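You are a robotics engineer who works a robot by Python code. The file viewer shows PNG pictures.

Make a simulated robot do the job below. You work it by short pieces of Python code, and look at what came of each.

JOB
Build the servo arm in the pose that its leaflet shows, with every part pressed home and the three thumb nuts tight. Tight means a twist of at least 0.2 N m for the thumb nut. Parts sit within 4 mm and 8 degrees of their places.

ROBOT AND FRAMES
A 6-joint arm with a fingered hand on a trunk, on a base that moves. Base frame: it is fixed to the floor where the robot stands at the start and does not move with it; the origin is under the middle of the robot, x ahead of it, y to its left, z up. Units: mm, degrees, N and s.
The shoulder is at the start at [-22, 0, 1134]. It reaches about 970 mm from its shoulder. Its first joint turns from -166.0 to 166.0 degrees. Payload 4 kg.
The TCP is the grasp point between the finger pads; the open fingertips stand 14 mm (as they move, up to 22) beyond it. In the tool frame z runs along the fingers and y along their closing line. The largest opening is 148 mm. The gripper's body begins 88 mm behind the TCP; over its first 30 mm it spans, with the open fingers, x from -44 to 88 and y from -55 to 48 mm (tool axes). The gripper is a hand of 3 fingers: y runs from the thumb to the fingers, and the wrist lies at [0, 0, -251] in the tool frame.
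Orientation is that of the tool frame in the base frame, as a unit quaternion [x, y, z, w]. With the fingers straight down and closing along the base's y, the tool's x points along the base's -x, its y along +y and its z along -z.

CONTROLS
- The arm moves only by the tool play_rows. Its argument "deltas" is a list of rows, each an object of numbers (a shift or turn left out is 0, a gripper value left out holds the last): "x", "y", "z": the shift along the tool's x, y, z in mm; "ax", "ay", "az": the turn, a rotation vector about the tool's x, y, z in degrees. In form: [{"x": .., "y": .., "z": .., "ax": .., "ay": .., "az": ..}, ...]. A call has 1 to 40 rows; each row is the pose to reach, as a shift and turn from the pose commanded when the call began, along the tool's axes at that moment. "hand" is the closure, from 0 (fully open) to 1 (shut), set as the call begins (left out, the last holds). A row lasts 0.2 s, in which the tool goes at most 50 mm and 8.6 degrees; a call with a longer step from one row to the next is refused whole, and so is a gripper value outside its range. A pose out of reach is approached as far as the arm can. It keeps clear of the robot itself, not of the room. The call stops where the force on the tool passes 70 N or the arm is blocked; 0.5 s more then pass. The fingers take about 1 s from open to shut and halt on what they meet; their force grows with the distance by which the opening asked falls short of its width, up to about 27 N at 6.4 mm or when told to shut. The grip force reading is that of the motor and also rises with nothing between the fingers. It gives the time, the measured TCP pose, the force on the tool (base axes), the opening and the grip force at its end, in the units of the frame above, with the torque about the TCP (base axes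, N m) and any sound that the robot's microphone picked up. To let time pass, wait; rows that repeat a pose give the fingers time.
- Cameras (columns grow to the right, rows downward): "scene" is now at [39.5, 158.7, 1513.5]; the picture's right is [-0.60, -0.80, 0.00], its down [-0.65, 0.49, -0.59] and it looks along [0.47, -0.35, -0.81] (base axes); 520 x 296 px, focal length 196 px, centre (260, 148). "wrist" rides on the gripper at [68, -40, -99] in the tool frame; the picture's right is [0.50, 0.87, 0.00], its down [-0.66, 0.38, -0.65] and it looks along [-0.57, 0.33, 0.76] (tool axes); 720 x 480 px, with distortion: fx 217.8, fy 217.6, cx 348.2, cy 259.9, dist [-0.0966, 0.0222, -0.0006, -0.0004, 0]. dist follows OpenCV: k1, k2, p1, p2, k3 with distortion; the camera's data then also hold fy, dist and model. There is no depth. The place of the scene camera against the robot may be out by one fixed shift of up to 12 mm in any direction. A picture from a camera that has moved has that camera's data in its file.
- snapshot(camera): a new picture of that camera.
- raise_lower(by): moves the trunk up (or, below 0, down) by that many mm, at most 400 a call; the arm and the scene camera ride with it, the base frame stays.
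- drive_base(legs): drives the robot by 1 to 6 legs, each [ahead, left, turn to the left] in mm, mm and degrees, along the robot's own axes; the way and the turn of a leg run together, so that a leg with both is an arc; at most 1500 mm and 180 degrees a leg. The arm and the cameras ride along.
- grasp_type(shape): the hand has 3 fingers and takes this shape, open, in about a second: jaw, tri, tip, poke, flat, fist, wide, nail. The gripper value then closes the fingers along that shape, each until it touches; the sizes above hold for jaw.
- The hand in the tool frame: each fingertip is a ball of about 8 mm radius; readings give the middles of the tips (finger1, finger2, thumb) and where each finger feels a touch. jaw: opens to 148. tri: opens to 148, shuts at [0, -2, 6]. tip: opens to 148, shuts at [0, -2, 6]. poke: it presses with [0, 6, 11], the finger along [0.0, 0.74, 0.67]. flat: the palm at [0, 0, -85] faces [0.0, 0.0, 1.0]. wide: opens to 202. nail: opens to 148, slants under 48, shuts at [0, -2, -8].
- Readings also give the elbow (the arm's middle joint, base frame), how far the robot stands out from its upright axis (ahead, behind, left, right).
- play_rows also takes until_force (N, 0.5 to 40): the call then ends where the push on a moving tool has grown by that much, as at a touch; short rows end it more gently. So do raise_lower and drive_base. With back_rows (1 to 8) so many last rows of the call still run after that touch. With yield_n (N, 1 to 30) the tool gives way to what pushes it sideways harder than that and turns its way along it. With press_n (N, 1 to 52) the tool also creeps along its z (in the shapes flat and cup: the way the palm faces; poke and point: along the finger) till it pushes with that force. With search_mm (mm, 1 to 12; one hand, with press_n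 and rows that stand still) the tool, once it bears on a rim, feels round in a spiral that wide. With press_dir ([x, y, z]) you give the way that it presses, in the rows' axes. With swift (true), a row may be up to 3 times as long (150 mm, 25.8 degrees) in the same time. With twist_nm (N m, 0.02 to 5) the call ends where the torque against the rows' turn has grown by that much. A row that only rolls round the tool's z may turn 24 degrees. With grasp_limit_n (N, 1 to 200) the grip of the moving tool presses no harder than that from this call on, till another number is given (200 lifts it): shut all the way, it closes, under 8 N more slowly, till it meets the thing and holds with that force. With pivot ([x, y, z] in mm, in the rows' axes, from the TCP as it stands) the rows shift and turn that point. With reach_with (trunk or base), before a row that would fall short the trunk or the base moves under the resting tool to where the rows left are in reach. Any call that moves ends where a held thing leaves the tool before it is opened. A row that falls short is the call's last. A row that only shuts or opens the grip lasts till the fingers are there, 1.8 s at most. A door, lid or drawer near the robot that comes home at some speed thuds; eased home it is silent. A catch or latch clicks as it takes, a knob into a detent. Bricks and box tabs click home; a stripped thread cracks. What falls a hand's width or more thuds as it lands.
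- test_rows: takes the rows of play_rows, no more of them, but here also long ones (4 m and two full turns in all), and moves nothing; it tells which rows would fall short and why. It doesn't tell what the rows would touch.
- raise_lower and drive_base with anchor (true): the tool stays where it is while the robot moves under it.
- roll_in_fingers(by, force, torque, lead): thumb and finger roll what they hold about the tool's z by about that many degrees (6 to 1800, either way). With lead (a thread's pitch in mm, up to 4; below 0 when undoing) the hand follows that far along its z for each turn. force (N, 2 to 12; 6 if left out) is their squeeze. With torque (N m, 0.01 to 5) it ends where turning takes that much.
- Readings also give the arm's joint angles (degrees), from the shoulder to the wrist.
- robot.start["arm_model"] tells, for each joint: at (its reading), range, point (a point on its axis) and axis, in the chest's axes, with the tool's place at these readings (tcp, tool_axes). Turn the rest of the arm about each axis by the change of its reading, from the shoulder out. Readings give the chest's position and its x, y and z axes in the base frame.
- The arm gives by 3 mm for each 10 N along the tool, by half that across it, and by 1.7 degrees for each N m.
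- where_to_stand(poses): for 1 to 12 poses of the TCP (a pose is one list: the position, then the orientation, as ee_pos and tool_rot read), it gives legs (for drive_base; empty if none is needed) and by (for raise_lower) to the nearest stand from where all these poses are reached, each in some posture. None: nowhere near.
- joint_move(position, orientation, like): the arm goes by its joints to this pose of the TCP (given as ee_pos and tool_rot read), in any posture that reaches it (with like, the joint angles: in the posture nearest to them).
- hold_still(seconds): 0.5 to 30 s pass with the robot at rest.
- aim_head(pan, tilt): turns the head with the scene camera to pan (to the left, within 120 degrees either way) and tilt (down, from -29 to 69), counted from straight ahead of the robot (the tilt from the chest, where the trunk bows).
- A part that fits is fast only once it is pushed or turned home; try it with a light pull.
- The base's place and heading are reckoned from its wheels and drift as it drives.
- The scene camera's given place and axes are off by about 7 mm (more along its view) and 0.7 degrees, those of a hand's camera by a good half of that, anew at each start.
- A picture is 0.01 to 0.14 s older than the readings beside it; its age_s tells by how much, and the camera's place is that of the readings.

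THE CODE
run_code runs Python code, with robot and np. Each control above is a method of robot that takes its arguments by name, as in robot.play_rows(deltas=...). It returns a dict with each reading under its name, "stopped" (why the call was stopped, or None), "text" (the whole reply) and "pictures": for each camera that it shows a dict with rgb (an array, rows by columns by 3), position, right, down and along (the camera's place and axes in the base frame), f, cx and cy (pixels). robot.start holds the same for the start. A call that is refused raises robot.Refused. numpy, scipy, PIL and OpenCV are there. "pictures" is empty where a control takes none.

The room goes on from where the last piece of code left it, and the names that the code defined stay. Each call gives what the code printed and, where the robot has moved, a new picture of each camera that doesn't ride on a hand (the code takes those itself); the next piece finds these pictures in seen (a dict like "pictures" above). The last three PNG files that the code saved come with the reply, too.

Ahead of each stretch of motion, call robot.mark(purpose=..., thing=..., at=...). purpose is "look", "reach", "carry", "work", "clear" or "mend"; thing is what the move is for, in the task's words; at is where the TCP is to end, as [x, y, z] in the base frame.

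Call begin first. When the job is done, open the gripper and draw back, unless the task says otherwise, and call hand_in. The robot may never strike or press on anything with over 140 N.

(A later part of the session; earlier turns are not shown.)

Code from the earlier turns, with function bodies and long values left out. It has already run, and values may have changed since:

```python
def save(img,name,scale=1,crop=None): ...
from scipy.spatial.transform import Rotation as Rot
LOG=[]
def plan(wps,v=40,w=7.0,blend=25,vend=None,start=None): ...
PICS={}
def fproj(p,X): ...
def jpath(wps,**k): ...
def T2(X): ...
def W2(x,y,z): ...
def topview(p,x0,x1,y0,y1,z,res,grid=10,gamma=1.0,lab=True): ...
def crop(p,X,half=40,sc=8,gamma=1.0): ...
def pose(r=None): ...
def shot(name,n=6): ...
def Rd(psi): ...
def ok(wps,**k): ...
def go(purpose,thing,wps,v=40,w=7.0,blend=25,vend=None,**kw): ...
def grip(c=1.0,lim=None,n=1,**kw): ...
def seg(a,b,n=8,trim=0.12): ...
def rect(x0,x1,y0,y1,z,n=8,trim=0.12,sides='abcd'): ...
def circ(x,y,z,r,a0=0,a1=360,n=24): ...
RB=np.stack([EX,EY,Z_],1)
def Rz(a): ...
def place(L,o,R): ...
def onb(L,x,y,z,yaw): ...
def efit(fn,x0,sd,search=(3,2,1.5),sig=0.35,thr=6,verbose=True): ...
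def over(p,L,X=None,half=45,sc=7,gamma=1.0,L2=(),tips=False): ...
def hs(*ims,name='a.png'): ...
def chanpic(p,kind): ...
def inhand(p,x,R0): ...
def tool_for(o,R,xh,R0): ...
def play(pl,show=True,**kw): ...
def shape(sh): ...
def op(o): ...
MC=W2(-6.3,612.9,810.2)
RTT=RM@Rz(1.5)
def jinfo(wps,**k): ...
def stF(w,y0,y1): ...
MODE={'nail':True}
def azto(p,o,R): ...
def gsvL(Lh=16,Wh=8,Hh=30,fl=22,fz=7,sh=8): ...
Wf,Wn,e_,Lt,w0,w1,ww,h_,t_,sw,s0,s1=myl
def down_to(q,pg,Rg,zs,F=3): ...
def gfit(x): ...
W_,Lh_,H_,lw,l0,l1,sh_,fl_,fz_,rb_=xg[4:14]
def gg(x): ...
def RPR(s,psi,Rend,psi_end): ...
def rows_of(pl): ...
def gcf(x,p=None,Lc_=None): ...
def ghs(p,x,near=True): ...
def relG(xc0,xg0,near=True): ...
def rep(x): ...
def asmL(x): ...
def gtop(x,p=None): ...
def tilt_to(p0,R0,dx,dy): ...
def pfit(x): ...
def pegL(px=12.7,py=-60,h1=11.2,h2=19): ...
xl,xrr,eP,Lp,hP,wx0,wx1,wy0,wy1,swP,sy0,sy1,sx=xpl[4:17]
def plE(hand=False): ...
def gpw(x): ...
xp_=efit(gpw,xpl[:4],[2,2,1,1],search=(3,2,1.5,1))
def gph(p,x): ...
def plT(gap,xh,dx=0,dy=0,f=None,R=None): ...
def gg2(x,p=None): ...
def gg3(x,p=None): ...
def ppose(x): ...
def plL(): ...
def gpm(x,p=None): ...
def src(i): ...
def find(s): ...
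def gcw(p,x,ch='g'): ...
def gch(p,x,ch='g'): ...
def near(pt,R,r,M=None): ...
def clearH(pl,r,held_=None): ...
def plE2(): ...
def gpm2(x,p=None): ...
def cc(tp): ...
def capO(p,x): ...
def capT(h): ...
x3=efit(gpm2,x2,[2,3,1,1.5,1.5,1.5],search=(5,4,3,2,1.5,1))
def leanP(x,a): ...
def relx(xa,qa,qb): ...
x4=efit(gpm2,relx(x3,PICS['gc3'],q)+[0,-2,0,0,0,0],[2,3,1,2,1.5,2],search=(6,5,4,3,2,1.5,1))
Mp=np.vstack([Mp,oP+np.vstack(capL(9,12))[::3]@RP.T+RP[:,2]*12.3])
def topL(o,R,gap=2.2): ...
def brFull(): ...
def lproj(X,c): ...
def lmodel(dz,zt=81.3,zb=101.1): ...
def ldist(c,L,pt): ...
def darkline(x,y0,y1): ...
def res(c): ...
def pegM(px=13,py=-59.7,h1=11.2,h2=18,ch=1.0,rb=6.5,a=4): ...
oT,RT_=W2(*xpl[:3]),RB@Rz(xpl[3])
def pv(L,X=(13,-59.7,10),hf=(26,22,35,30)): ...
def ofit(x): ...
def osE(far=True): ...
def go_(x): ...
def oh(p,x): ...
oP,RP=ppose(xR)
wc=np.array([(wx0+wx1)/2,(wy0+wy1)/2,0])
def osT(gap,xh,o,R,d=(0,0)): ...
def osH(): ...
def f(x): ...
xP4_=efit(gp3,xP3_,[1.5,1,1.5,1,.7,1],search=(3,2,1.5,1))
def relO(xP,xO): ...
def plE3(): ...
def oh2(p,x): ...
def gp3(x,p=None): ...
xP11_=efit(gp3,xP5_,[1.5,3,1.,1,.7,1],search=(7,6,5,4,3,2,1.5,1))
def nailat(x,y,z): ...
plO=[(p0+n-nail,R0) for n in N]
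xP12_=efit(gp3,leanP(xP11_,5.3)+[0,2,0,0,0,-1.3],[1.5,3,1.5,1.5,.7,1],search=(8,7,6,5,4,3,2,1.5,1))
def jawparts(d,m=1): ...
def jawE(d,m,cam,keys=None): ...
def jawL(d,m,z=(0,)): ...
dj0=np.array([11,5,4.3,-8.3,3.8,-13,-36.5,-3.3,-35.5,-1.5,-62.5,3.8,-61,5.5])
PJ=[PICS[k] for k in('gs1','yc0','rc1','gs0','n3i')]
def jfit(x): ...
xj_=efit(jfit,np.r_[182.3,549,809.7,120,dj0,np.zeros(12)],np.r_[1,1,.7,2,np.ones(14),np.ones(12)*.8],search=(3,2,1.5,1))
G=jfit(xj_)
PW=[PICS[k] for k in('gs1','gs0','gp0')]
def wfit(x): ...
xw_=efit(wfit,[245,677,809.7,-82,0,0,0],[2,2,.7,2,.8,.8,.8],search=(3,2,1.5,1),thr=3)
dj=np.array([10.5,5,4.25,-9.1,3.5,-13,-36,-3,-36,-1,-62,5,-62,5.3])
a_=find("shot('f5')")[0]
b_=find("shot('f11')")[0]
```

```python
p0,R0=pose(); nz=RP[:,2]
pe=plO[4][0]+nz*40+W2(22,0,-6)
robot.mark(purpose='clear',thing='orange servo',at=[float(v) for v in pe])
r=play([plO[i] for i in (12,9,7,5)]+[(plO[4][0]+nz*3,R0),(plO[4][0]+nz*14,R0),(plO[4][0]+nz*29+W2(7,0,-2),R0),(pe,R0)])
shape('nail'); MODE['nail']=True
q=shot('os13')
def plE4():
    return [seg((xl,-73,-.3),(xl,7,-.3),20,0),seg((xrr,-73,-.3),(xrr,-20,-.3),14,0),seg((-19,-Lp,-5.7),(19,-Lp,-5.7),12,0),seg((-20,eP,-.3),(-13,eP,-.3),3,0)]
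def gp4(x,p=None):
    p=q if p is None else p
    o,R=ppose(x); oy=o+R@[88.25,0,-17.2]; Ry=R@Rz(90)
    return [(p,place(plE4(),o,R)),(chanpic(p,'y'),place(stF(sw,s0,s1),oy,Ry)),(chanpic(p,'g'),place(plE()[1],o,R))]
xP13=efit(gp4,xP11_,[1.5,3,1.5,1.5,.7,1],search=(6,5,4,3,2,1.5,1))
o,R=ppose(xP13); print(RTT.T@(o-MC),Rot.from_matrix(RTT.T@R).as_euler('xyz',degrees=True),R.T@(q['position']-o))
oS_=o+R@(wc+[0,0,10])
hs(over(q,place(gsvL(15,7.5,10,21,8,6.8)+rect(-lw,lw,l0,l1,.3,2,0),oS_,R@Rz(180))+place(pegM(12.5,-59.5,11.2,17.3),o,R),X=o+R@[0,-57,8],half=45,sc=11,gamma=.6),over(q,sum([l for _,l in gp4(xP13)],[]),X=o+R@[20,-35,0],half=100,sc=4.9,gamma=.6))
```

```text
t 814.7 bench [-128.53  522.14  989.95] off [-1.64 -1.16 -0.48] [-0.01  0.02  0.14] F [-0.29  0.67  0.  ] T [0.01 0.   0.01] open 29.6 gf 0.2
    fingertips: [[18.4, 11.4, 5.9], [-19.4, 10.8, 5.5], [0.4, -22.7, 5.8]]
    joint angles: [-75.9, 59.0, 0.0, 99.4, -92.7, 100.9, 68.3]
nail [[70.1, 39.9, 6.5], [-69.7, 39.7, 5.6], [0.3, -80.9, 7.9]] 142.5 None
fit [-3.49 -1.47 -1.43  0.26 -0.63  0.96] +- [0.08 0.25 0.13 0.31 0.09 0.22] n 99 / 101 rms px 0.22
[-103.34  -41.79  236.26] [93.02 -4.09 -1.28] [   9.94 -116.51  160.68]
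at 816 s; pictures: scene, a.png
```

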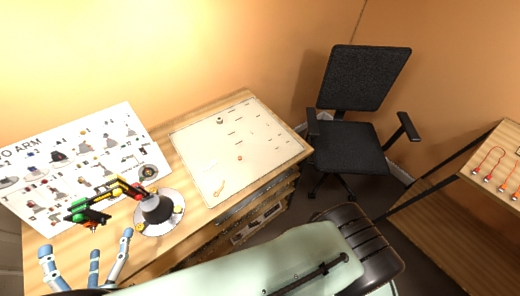

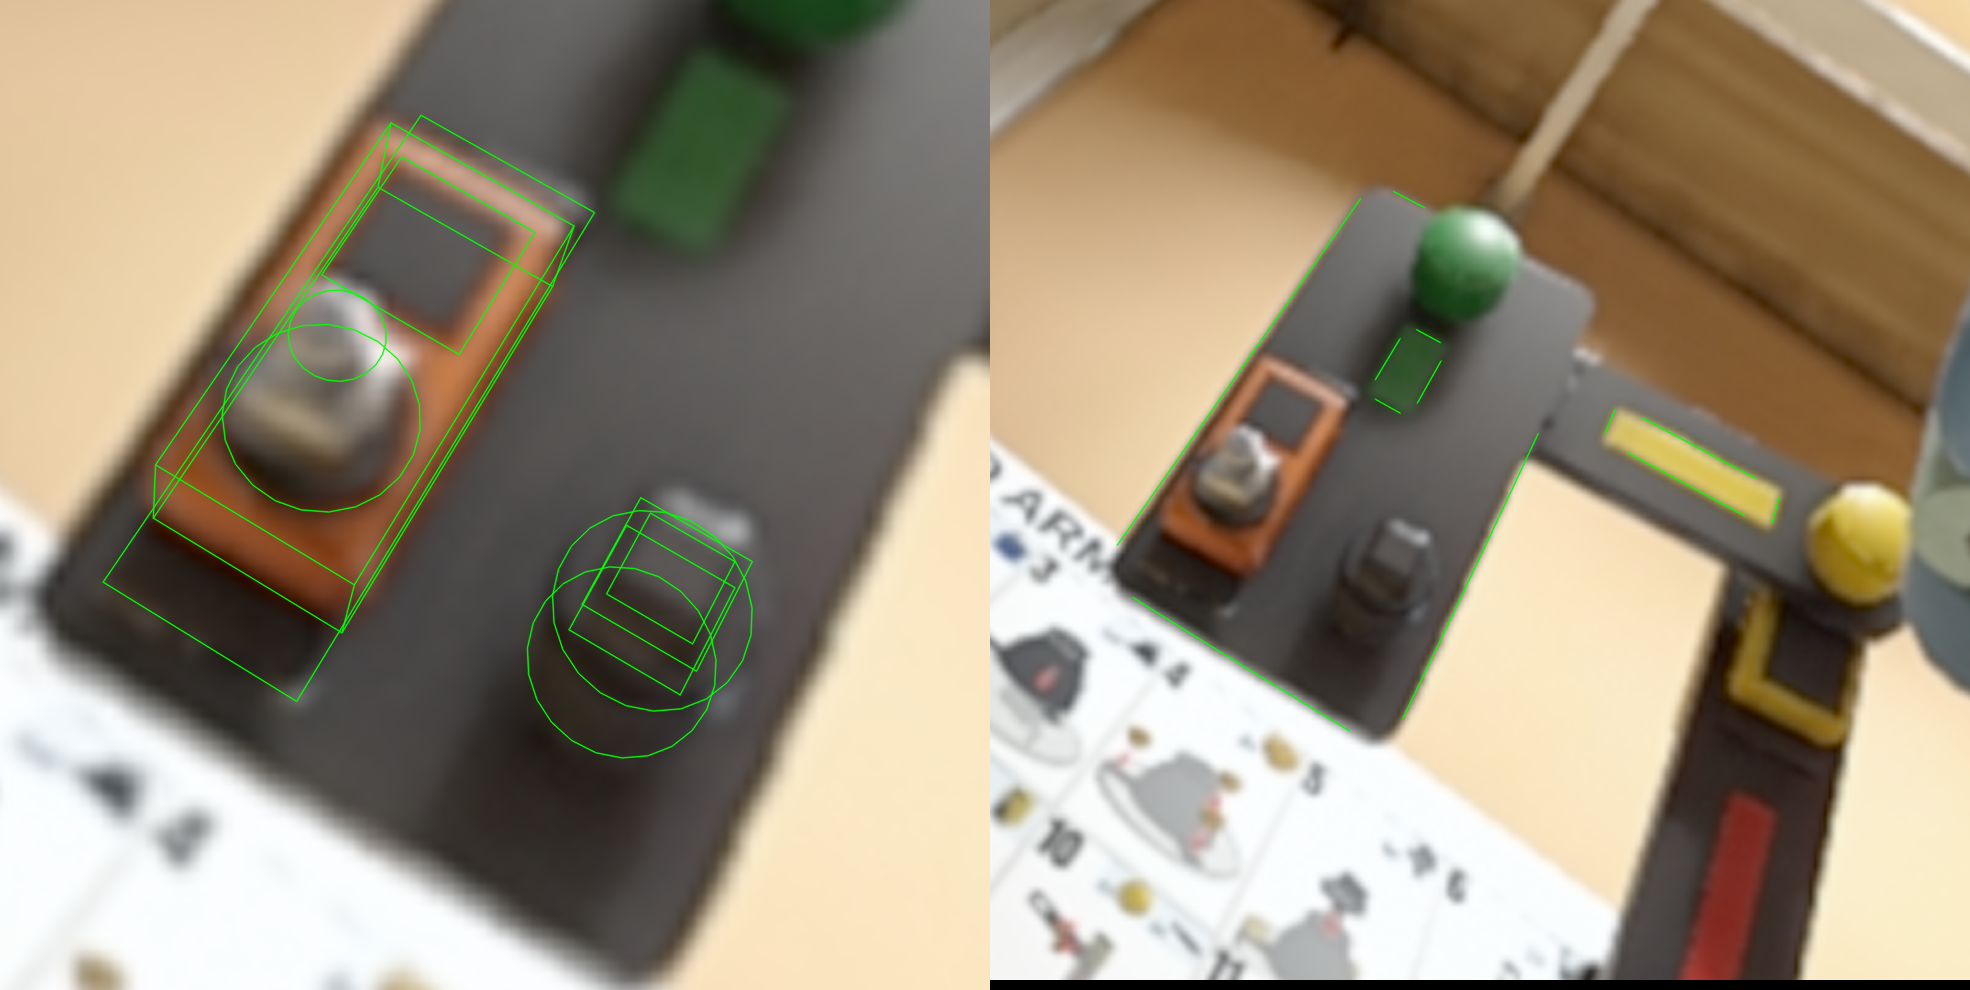

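```python
Mp=np.vstack([Mp,oS_+np.vstack(gsvL(15,7.5,30,21,8,6.8))[::2]@(R@Rz(180)).T])
V2=[(PICS['gp0'],W2(*xp_[:3]),RB@Rz(xp_[3])),(PICS['gc3'],*ppose(x3)),(PICS['gc4'],*ppose(x4)),(PICS['os4'],*ppose(xP4_)),(PICS['os11'],*ppose(xP11_)),(PICS['os12'],*ppose(xP12_)),(PICS['yc0'],oT,RT_),(PICS['rl0'],oT,RT_)]
def pv2(L,V,X=(12.5,-59,13),hm=11):
    ims=[]
    for p,o,R in V:
        c=o+R@X; h=max(np.linalg.norm(fproj(p,c+R@np.array(d))-fproj(p,c)) for d in((hm,0,0),(0,hm,0)))*1.1
        t=over(p,place(L,o,R),X=c,half=h,sc=242/h,gamma=1).astype(np.float32)[:482,:482]
        b=crop(p,c,h,242/h,1)[0].astype(np.float32)[:482,:482]; hi=np.percentile(b,80)*1.7
        m=(t!=b).any(2); b=(np.clip(b/hi,0,1)**.8*255); b[m]=b[m]*.4+np.array([0,255,0])*.6; ims.append(b.astype(np.uint8))
    return np.vstack([np.hstack(ims[i:i+4]) for i in(0,4)])
def pegN(px,py,h1,h2,ch=1.2,a=4): return [circ(px,py,h1,6.5)]+rect(px-a,px+a,py-a,py+a,h1,2,0,'ad')+rect(px-a+ch,px+a-ch,py-a+ch,py+a-ch,h2,2,0)
save(pv2(pegN(12.5,-58.6,11.2,17.5),V2),'a.png')
for p,o,R in V2: print((R.T@(p['position']-o)).round())
```

```text
[  5. -92. 126.]
[  6. -75.  95.]
[  9. -76.  88.]
[  16. -119.  131.]
[ -13. -111.  135.]
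[  -9. -116.  113.]
[ -94. -208.  109.]
[-28. -86. 123.]
at 816 s; pictures: a.png
```

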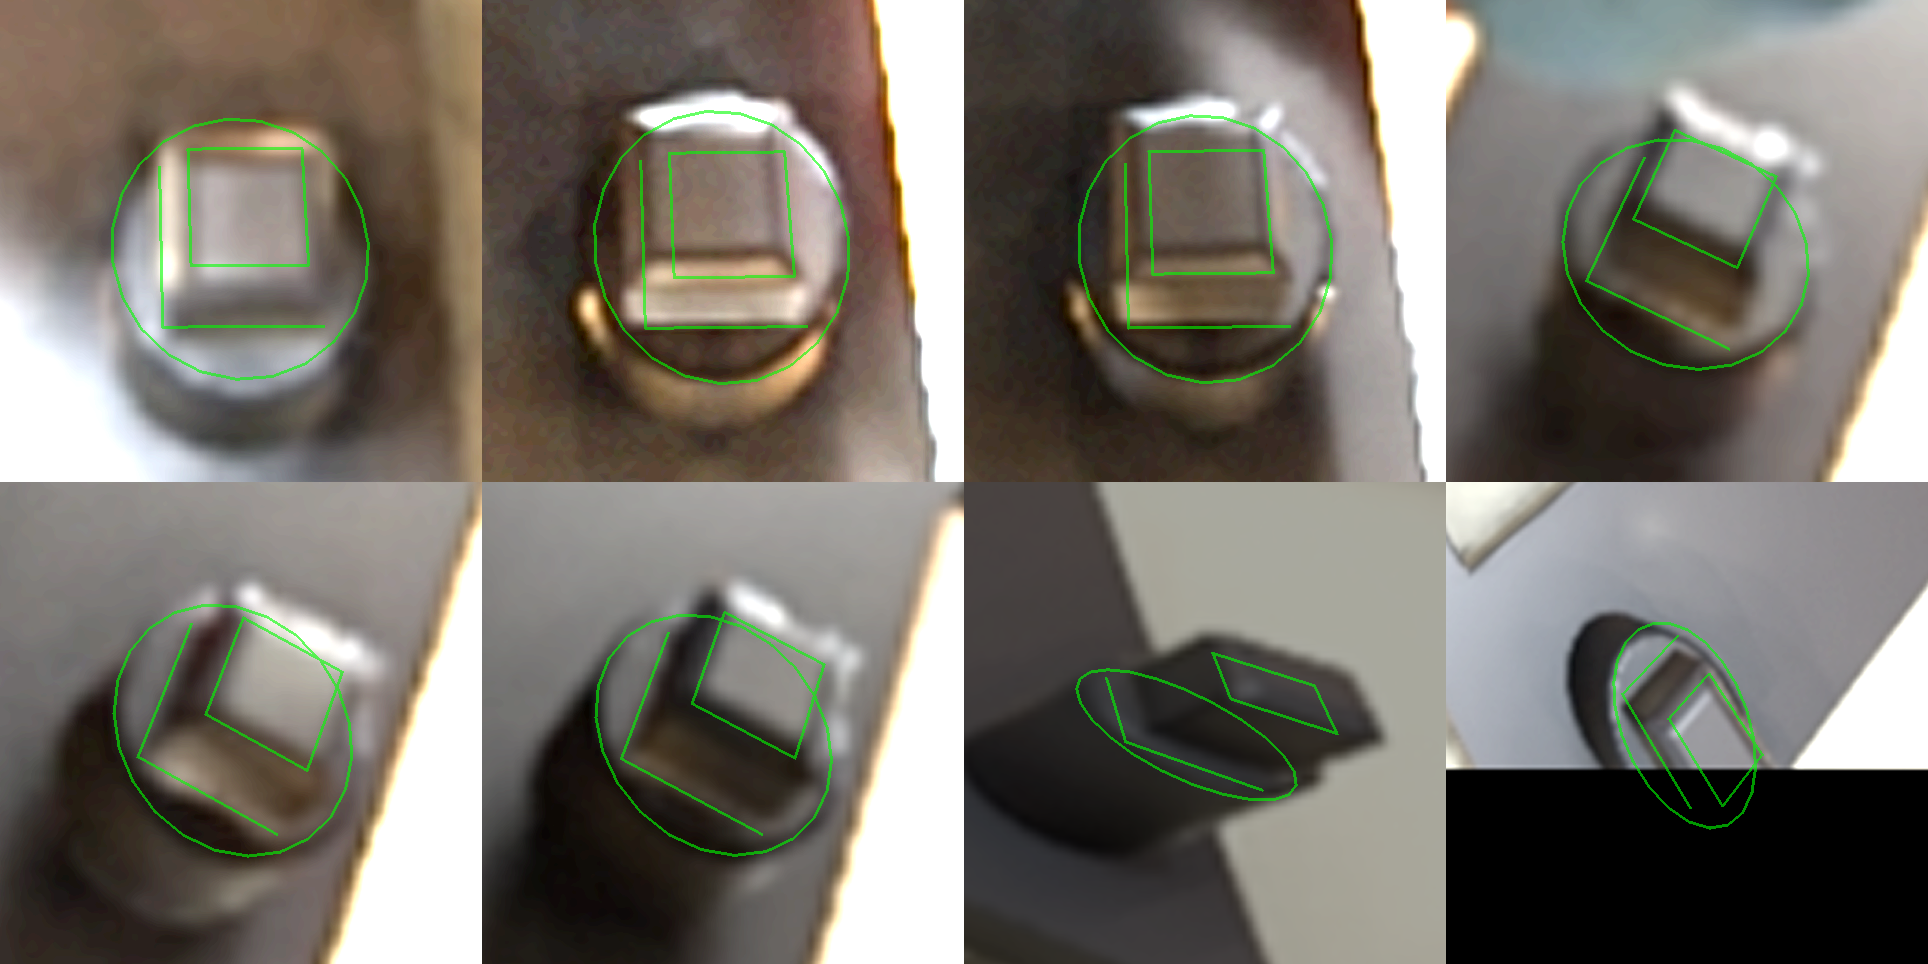

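```python
PEG=np.array([12.5,-58.3,18.5])
p0,R0=pose(); psiW=-80.; RgW=Rd(psiW)
def jawG(x,y,yaw,m,z): return W2(x,y,z)+RB@Rz(yaw)@[1.33*m,0,0]
ph=jawG(244.7,676.7,psiW,-1,834)
wps=[(W2(15,512,985),RPR(0.5,-28,R0,0)),(W2(150,580,945),RPR(0.04,-62,R0,0)),(ph+W2(-10,-10,35),RgW),(ph,RgW)]
kw=dict(blend=30,v=42,w=7)
jinfo(wps,**kw); print(jpath(wps,**kw)[:,2].max(),clearH(plan(wps,**kw),82)[:5],clearH(plan(wps,**kw),25),ok(wps,**kw))
```

```text
rows 21 minJ5 27.0 steps [ 6.  5.  5. 16.  7. 17.] J6 -3.0 82.0 end [ -6.  39. 104.  -1.  30.  -3.   0.]
134.40116758485283 [56 40 27 23 25] [ 37  38  40  41  49  50  44  42  41  51  49  47  53  63  68  83 102 123 114 106 103] True
at 816 s; pictures: scene
```

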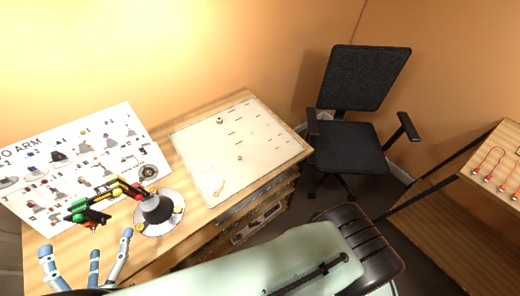

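```python
r=go('reach','white jaw',wps,hand=op(34),**kw)
q=shot('wj0')
def jw(p,x,m,keys=None,ch=None):
    o=W2(*x[:3]);R=RB@Rz(x[3]); return [(p if ch is None else chanpic(p,ch),place(jawE(dj,m,R.T@(p['position']-o),keys),o,R))]
hs(over(q,onb(jawL(dj,-1),244.7,676.7,809.7,psiW),half=100,sc=4.8,gamma=1.5),crop(q,W2(235,672,809),100,4.8,1.5)[0])
```

```text
t 820.1 bench [244.33 677.55 834.26] off [-0.14 -0.46  0.26] [-0.1   0.08 -0.07] F [-0.13  0.19 -0.5 ] T [ 0.02  0.03 -0.01] open 33.9 gf 0.0
    fingertips: [[22.2, 11.8, -7.9], [-21.0, 11.6, -8.2], [0.7, -25.4, -8.1]]
    joint angles: [-5.6, 39.2, 0.0, 103.6, -1.2, 30.2, -3.5]
at 820 s; pictures: scene, a.png
```

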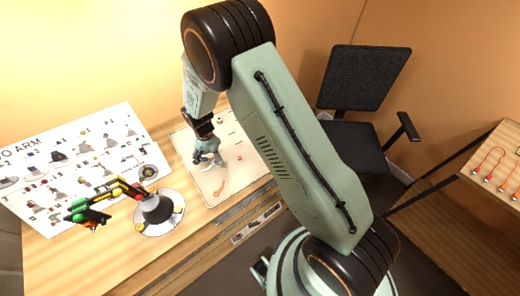

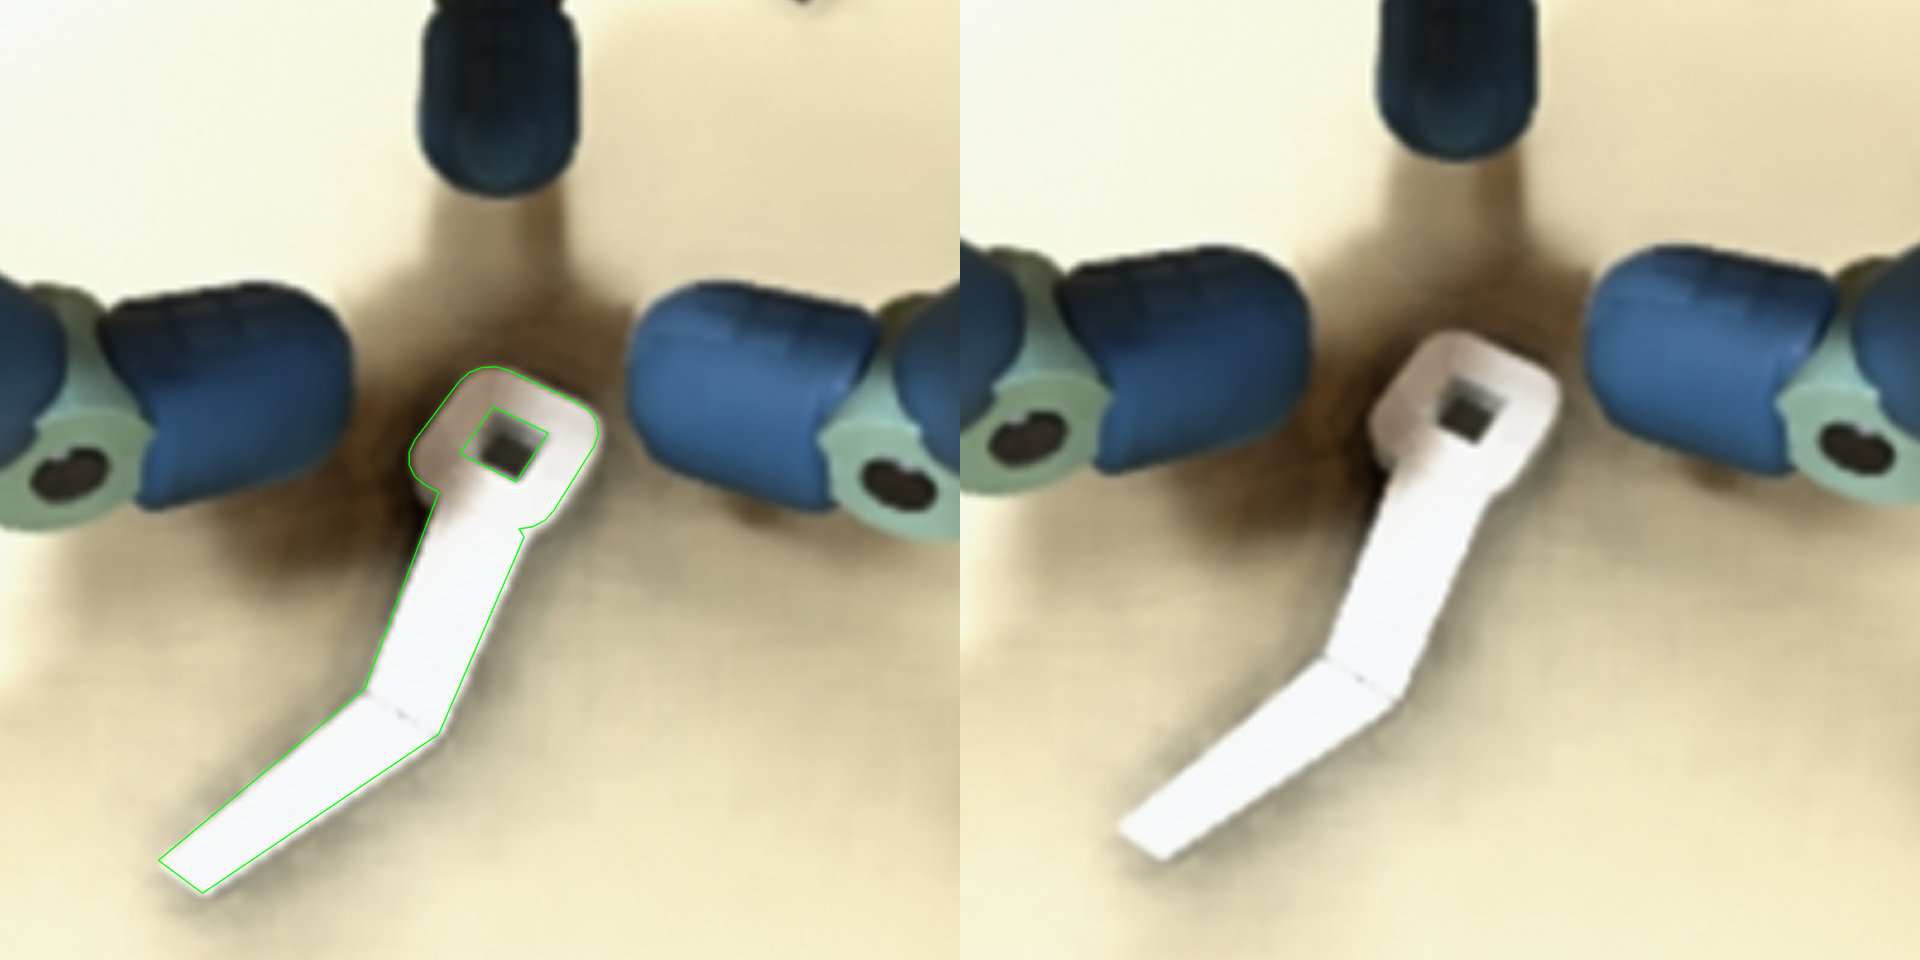

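```python
KW=('top','out','c_to','c_ti','ao','ai','fo','fi','tip','hb','hi','ho')
xw0=efit(lambda x:jw(q,x,-1,KW),[244.7,676.7,809.7,-80],[2,2,.3,2],search=(2.5,2,1.5,1))
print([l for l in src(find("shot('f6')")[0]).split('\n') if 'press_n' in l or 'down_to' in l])
psiW=xw0[3]; RgW=Rd(psiW); pg=jawG(xw0[0],xw0[1],psiW,-1,804)
r=down_to(q,pg,RgW,(829,824,819,814,810,807,805,803.5,802,801,800),F=3)
q1=shot('wj1')
r=grip(1.0,lim=5,n=2,press_n=3)
q=shot('wj2')
R_j=RgW.T@RB@Rz(psiW); print(R_j.round(2))
def jh(p,x,m,keys,R0_,ch=None):
    o,R=inhand(p,x,R0_); return [(p if ch is None else chanpic(p,ch),place(jawE(dj,m,R.T@(p['position']-o),keys),o,R))]
KH=('c_to','ao','ai','fo','fi','tip','hb','hi','ho')
xJ1=efit(lambda x:jh(q1,x,-1,KH,R_j),[0,-1.3,-5.3,0,0,0],[2,2,.5,1,1,3],search=(3,2,1.5,1))
xJ2=efit(lambda x:jh(q,x,-1,KH,R_j),xJ1,[2,2,.5,1,1,5],search=(6,4,3,2,1.5,1))
hs(over(q1,jh(q1,xJ1,-1,KH,R_j)[0][1],half=110,sc=4.4,gamma=1.2),over(q,jh(q,xJ2,-1,KH,R_j)[0][1],half=110,sc=4.4,gamma=1.2))
```

```text
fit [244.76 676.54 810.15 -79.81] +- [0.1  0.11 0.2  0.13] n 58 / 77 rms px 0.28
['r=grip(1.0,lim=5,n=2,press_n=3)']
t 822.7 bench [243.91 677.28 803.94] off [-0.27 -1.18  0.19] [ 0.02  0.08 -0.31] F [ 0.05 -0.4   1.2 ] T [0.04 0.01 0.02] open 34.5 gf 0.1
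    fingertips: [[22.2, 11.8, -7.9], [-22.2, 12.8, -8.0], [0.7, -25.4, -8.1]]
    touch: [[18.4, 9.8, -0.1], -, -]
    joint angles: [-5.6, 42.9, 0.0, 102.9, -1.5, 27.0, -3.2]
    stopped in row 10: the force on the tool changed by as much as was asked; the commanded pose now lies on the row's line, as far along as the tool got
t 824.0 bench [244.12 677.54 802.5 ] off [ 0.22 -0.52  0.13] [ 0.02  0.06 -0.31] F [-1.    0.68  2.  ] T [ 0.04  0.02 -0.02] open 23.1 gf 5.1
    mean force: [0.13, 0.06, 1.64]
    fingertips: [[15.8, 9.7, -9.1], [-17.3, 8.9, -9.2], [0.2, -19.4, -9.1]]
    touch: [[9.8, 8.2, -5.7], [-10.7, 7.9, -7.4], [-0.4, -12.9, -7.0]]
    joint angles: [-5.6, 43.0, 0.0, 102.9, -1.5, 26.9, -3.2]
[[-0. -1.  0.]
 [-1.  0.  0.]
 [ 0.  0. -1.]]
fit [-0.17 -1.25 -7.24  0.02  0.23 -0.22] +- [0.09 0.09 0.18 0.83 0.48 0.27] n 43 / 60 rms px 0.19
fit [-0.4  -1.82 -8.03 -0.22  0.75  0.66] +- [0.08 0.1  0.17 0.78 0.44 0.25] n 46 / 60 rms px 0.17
at 824 s; pictures: scene, a.png
```

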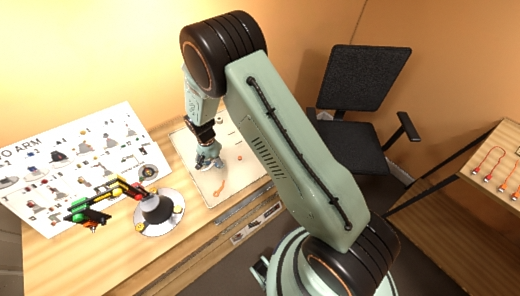

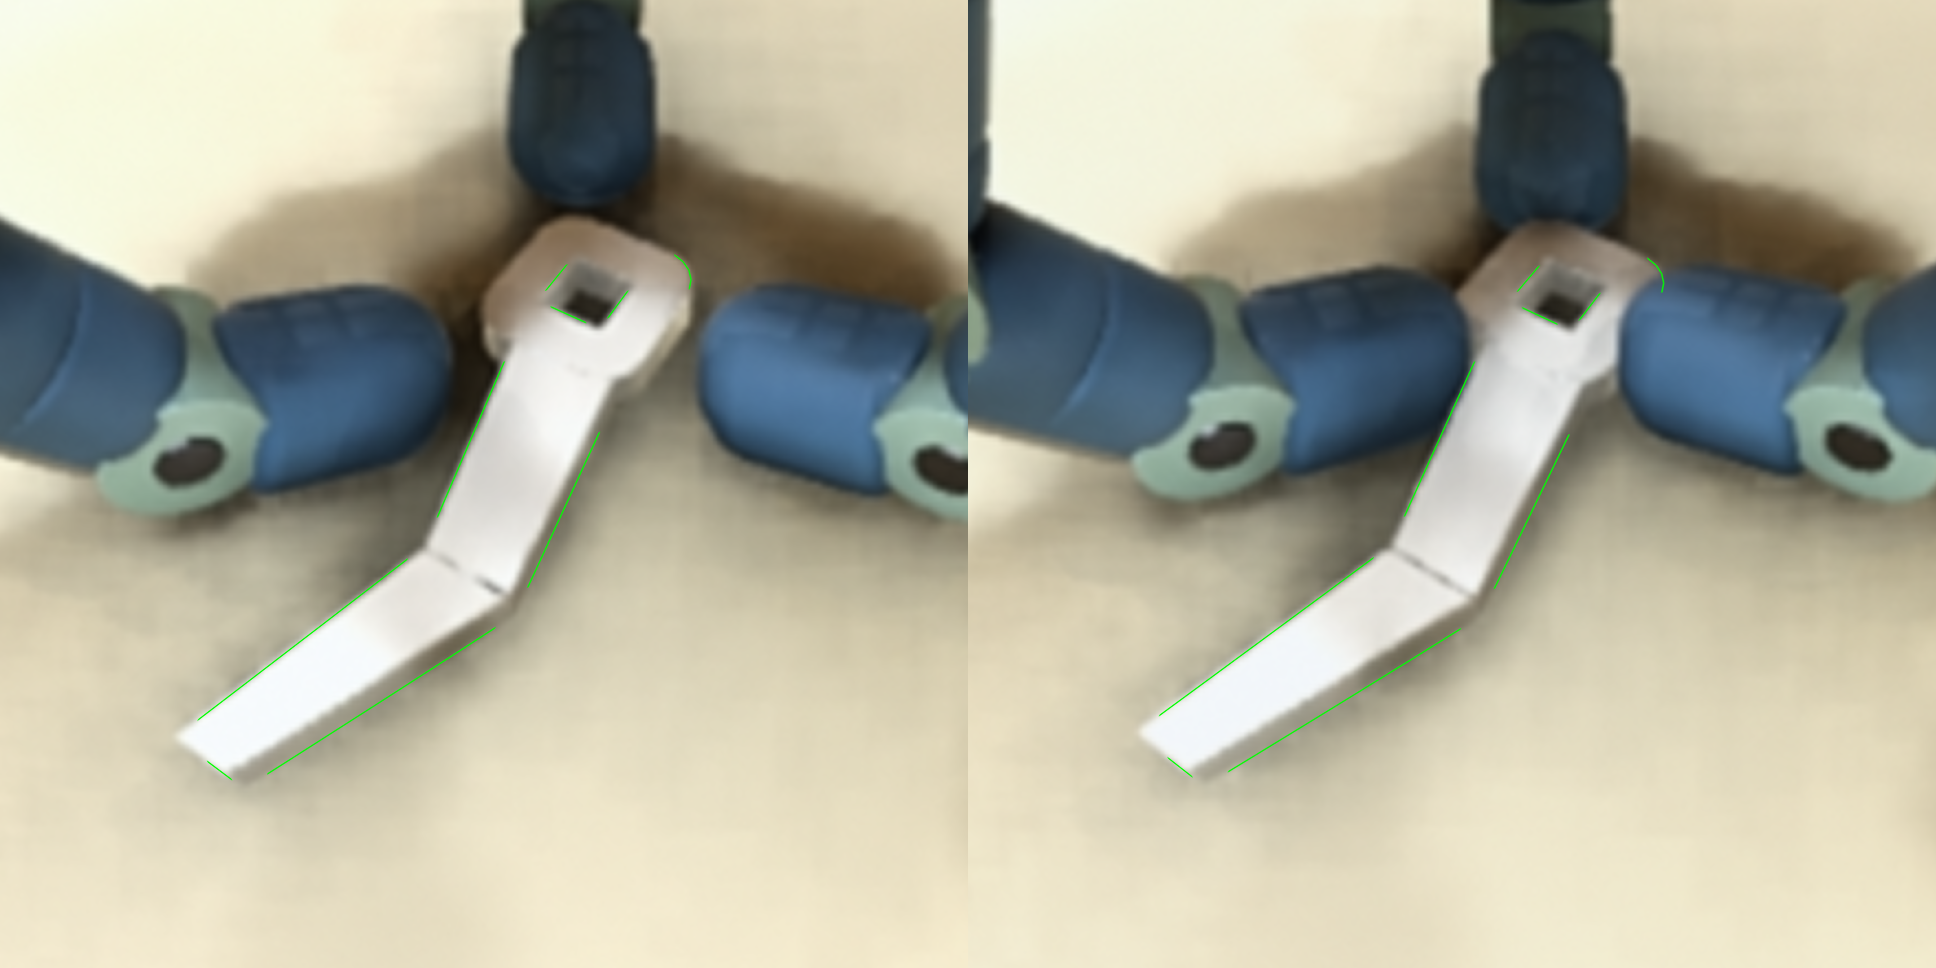

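```python
oP,RP=ppose((xP13+xP11_)/2)
def jT(gap,xh,o,R,R0_,c=PEG,d=(0,0)):
    """gap: from the post's top to the jaw's back face"""
    return tool_for(o+R@(c+[d[0],d[1],gap+6]),R,xh,R0_)
pt,Rt=jT(9,xJ2,oP,RP,R_j)
p0,R0=pose()
robot.mark(purpose='carry',thing='white jaw',at=[float(v) for v in pt])
r=play([(p0+W2(-x,-x,z),R0) for x,z in ((0,1.5),(0,6),(0.5,14),(2,23),(4,30))],grasp_limit_n=7)
q=shot('wj3')
xJ3=efit(lambda x:jh(q,x,-1,KH,R_j),xJ2+[0,0,1,0,0,0],[2,2,2,3,3,3],search=(6,4,3,2,1.5,1))
hs(over(q,jh(q,xJ3,-1,KH,R_j)[0][1],half=110,sc=4.4,gamma=1.2),over(q,jh(q,xJ2,-1,KH,R_j)[0][1],half=110,sc=4.4,gamma=1.2))
JP=np.vstack([seg(a_,b_,4,0) for O in jawL(dj,-1,(0,-6))[:2] for a_,b_ in zip(O[:-1],O[1:])])[::3]
p0,R0=pose()
wps=[(W2(140,575,945),RPR(0.04,-60,Rt,0)),(W2(15,512,985),RPR(0.5,-28,Rt,0)),(pt+W2(22,-26,-2),RPR(0.93,-4,Rt,0)),(pt-Rt[:,2]*9,Rt),(pt,Rt)]
kw=dict(blend=25,v=38,w=6.5)
jinfo(wps,**kw); print(jpath(wps,**kw)[:,2].max(),clearH(plan(wps,**kw),19,(xJ2,R_j,JP)),ok(wps,**kw))
```

```text
t 825.5 bench [239.86 673.67 833.17] off [-0.05 -0.39  0.81] [ 0.08  0.05 -0.24] F [-0.15 -0.42  0.5 ] T [-0.   -0.04 -0.03] open 22.0 gf 7.3
    fingertips: [[15.7, 8.0, -8.4], [-16.1, 9.2, -9.5], [0.2, -19.4, -9.1]]
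    touch: [[9.0, 7.7, -4.0], [-10.9, 7.8, -5.0], [-0.1, -12.6, -7.1]]
    joint angles: [-6.2, 38.9, 0.0, 104.5, -1.6, 29.3, -2.6]
fit [-0.32 -1.96 -7.43  1.39 -0.61 -0.03] +- [0.09 0.11 0.21 1.28 0.6  0.34] n 48 / 60 rms px 0.2
rows 24 minJ5 26.0 steps [ 5.  5.  4. 15.  6. 15.] J6 -3.0 85.0 end [ -71.   55.  111. -105.   97.   73.    0.]
136.7554985720932 [101  93  93  91  83  71  64  55  51  47  56  48  44  48  48  48  52  50  41  34  29  21  17   9] True
at 825 s; pictures: scene, a.png
```

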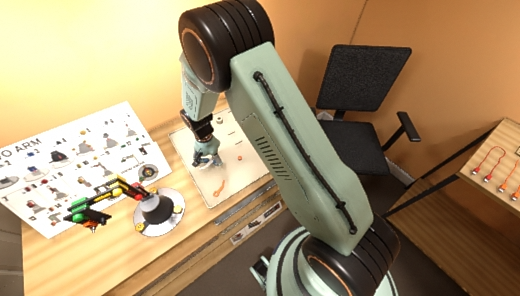

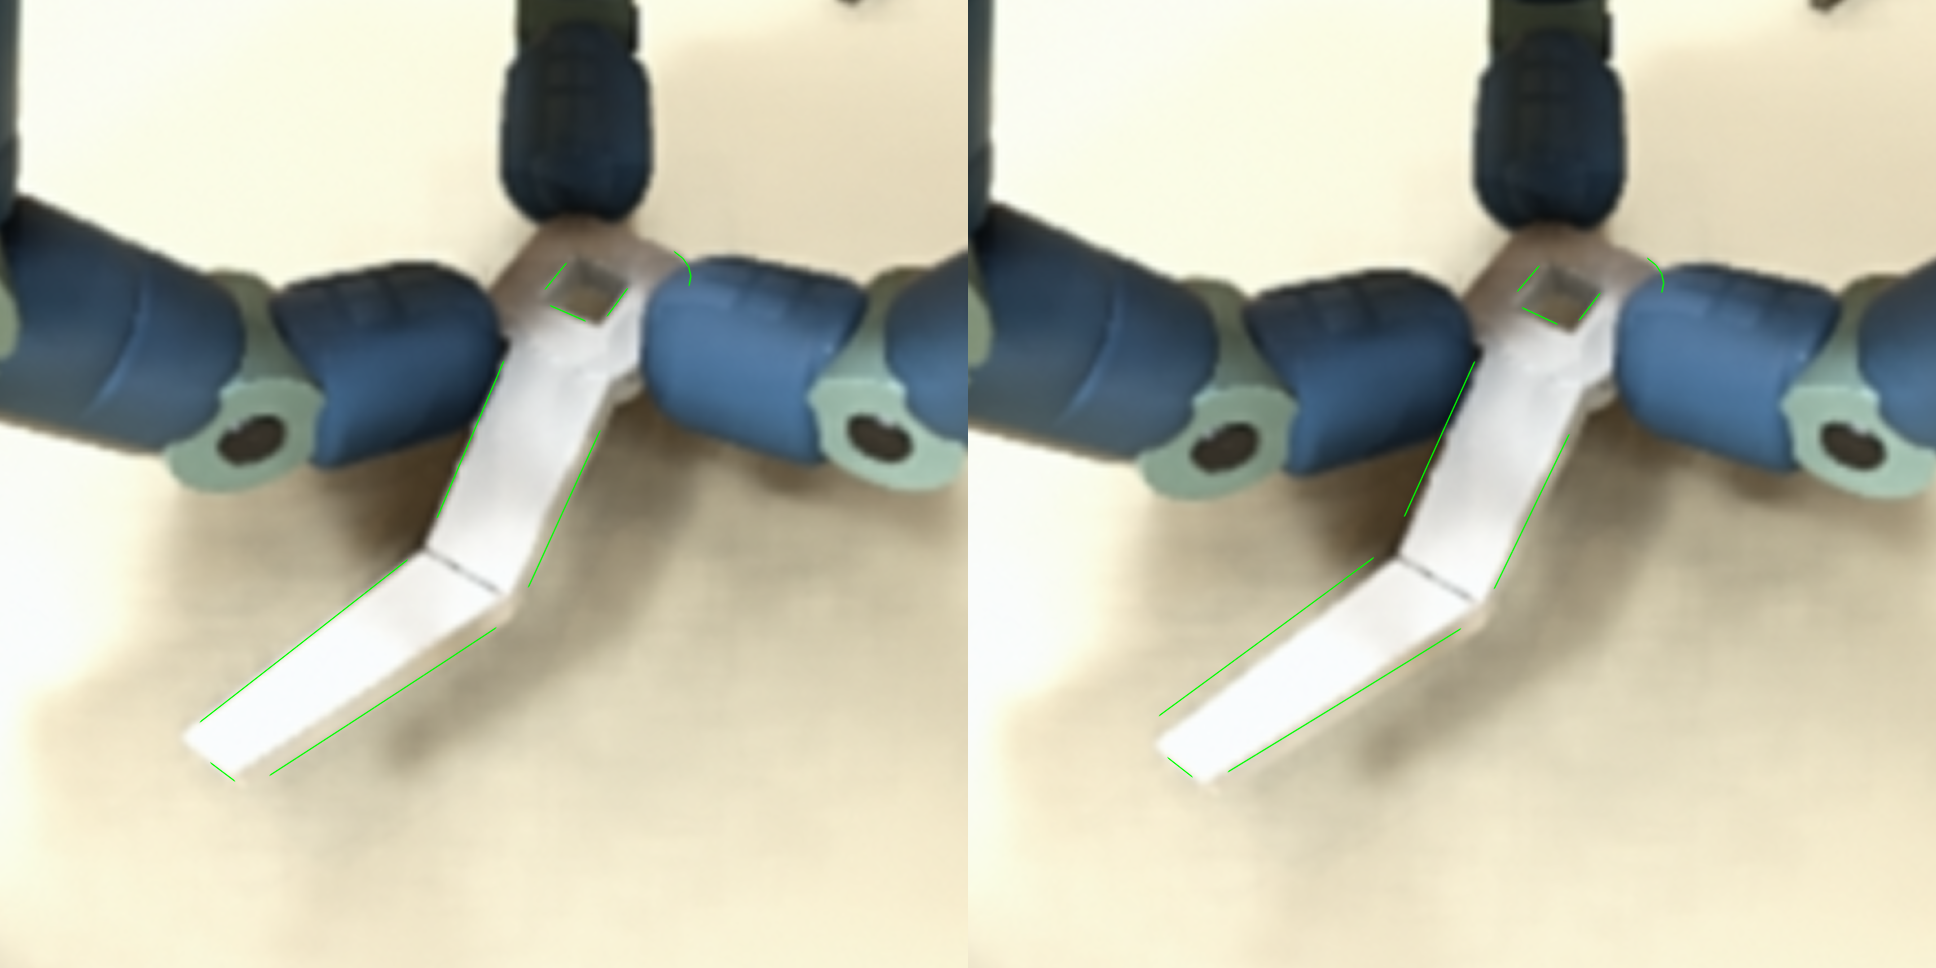

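```python
r=go('carry','white jaw',wps,**kw)
q=shot('wj4')
xJ4=efit(lambda x:jh(q,x,-1,KH,R_j),xJ3,[2,2,2,3,3,3],search=(6,4,3,2,1.5,1))
hs(over(q,jh(q,xJ4,-1,KH,R_j)[0][1],half=110,sc=4.4,gamma=.8),over(q,place(plL()[:12]+gsvL(15,7.5,10,21,8,6.8)[:0]+pegN(*PEG[:2],12,18.5),oP,RP)+place(gsvL(15,7.5,10,21,8,6.8),oP+RP@(wc+[0,0,10]),RP@Rz(180)),X=oP+RP@[10,-50,0],half=110,sc=4.4,gamma=.6))
```

```text
t 830.7 bench [-100.16  556.39  989.58] off [-0.13 -0.41  1.3 ] [-0.14  0.02 -0.1 ] F [ 0.63 -0.22 -1.1 ] T [-0.    0.01  0.  ] open 21.6 gf 6.9
    fingertips: [[14.8, 9.5, -8.8], [-16.6, 8.3, -7.8], [-0.2, -18.0, -9.3]]
    touch: [[10.3, 7.5, -2.0], [-11.8, 7.3, -1.7], [0.1, -12.7, -4.9]]
    joint angles: [-70.7, 54.8, 0.0, 111.0, -104.4, 97.1, 72.2]
fit [-0.73 -2.48 -7.06  4.24  0.92  3.53] +- [0.09 0.12 0.21 1.34 0.63 0.38] n 48 / 60 rms px 0.25
at 831 s; pictures: scene, a.png
```

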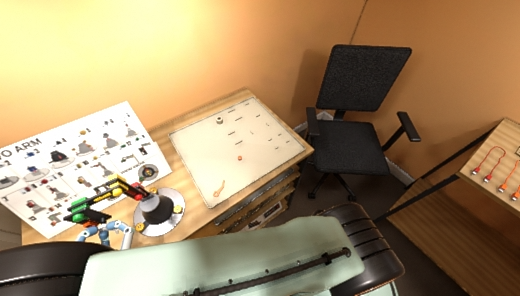

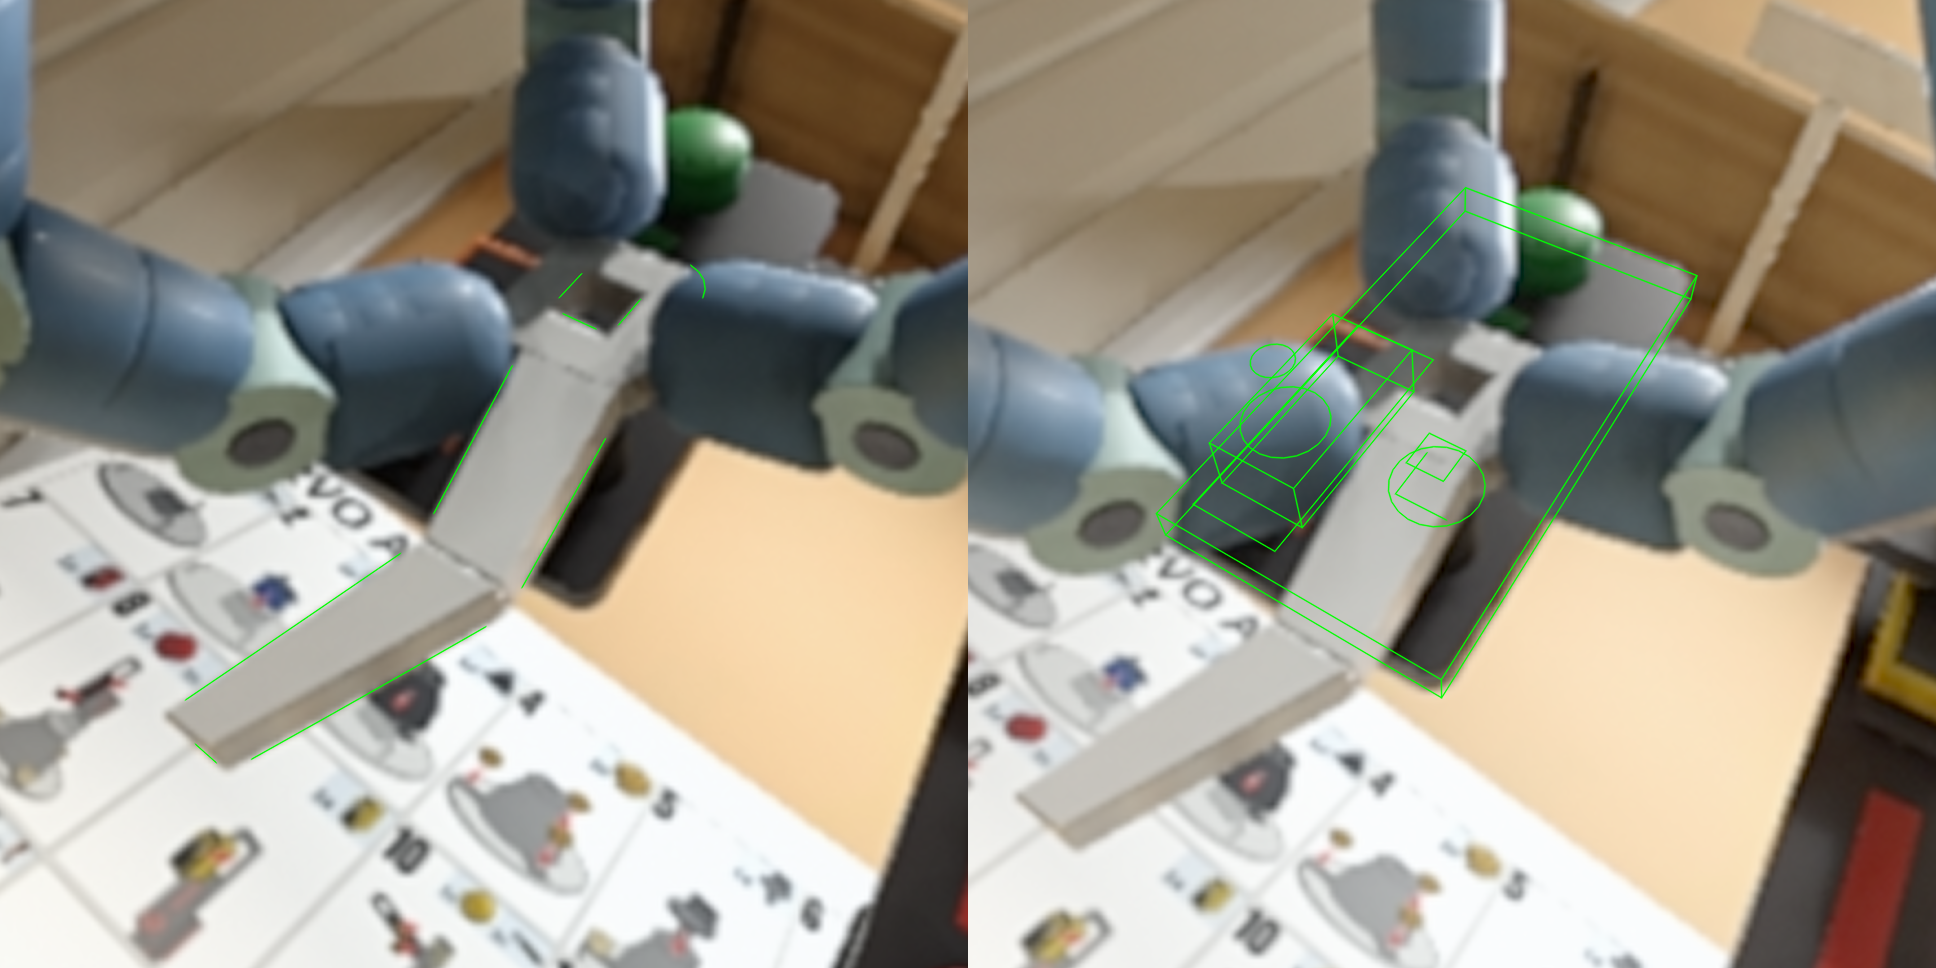

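```python
def jh2(p,x,m,R0_,ch=None,keys=('ao','ai','fo','fi','tip','hb','hi','ho'),extra=('ao','fo')):
    o,R=inhand(p,x,R0_); P=jawparts(dj,m)
    L=jawE(dj,m,R.T@(p['position']-o),keys)+[P[k]-[0,0,.1] for k in extra]+[seg((-3*m,-36,0),(-13*m,-36,0),2,.2)][:0]
    return [(p if ch is None else chanpic(p,ch),place(L,o,R))]
for k,x0 in (('wj1',xJ1),('wj2',xJ2),('wj3',xJ3),('wj4',xJ4)):
    x=efit(lambda x:jh2(PICS[k],x,-1,R_j,extra=('fo',)),x0,[2,2,2,4,4,4],search=(2,1.5,1,1))
xJ4=x
def plE5():
    return [seg((xrr,-73,-5.7),(xrr,-54,-5.7),10,0),seg((xrr,-6,-5.7),(xrr,7,-5.7),5,0),seg((17,-Lp,-5.7),(21,-Lp,-5.7),3,0),seg((-12,-Lp,-5.7),(-2,-Lp,-5.7),5,0),seg((13,eP,-.3),(20,eP,-.3),4,0)]
def gp5(x,p=None):
    p=q if p is None else p
    o,R=ppose(x); oc=o+R@[0,0,9.9]; az=azto(p,o,R)
    return [(p,place(plE5(),o,R)),(chanpic(p,'g'),place([circ(0,0,-.6,8.9,az+180-85,az+180+5,10),circ(0,0,-9.4,8.9,az-5,az+60,7)],oc,R))]
xr0=(xP13+xP11_)/2; print(RP.T@(q['position']-oP))
xP14=efit(gp5,xr0,[1.5,.7,1.5,.3,.3,.3],search=(3,2,1.5,1))
def relJ(xP,xJ,R0_,c=PEG,gp=None,m=-1):
    o,R=ppose(xP); oj,Rj=inhand(q,xJ,R0_); print(RTT.T@(o-MC),'jaw back face vs post top',R.T@(oj-6*Rj[:,2]-o)-c,Rot.from_matrix(R.T@Rj).as_rotvec(degrees=True))
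    hs(over(q,place(jawL(dj,m),oj,Rj),half=100,sc=4.8,gamma=.8),over(q,sum([l for _,l in (gp or gp5)(xP)],[]),X=o+R@[10,-45,0],half=90,sc=5.4,gamma=.6,L2=place(pegN(*c[:2],12,18.5),o,R)))
relJ(xP14,xJ4,R_j)
```

```text
fit [-0.1  -1.29 -7.59 -1.28  0.22 -0.35] +- [0.11 0.16 0.3  0.9  0.78 0.41] n 51 / 65 rms px 0.17
fit [-0.35 -1.95 -8.35 -0.94  0.57  0.7 ] +- [0.1  0.17 0.31 0.87 0.74 0.4 ] n 53 / 65 rms px 0.16
fit [-0.33 -1.96 -7.57  0.85 -0.73 -0.1 ] +- [0.07 0.13 0.25 0.87 0.91 0.46] n 57 / 65 rms px 0.21
fit [-0.64 -2.84 -7.31  9.78  0.2   4.59] +- [0.09 0.17 0.28 0.77 0.95 0.64] n 53 / 65 rms px 0.24
[  51.85 -120.    118.62]
fit [-2.39 -2.9  -2.04 -0.01 -0.59  0.41] +- [0.12 0.24 0.24 0.28 0.12 0.28] n 40 / 44 rms px 0.22
[-102.25  -43.21  235.64] jaw back face vs post top [1.99 3.17 5.99] [  0.37 -10.15  -3.98]
at 831 s; pictures: a.png
```

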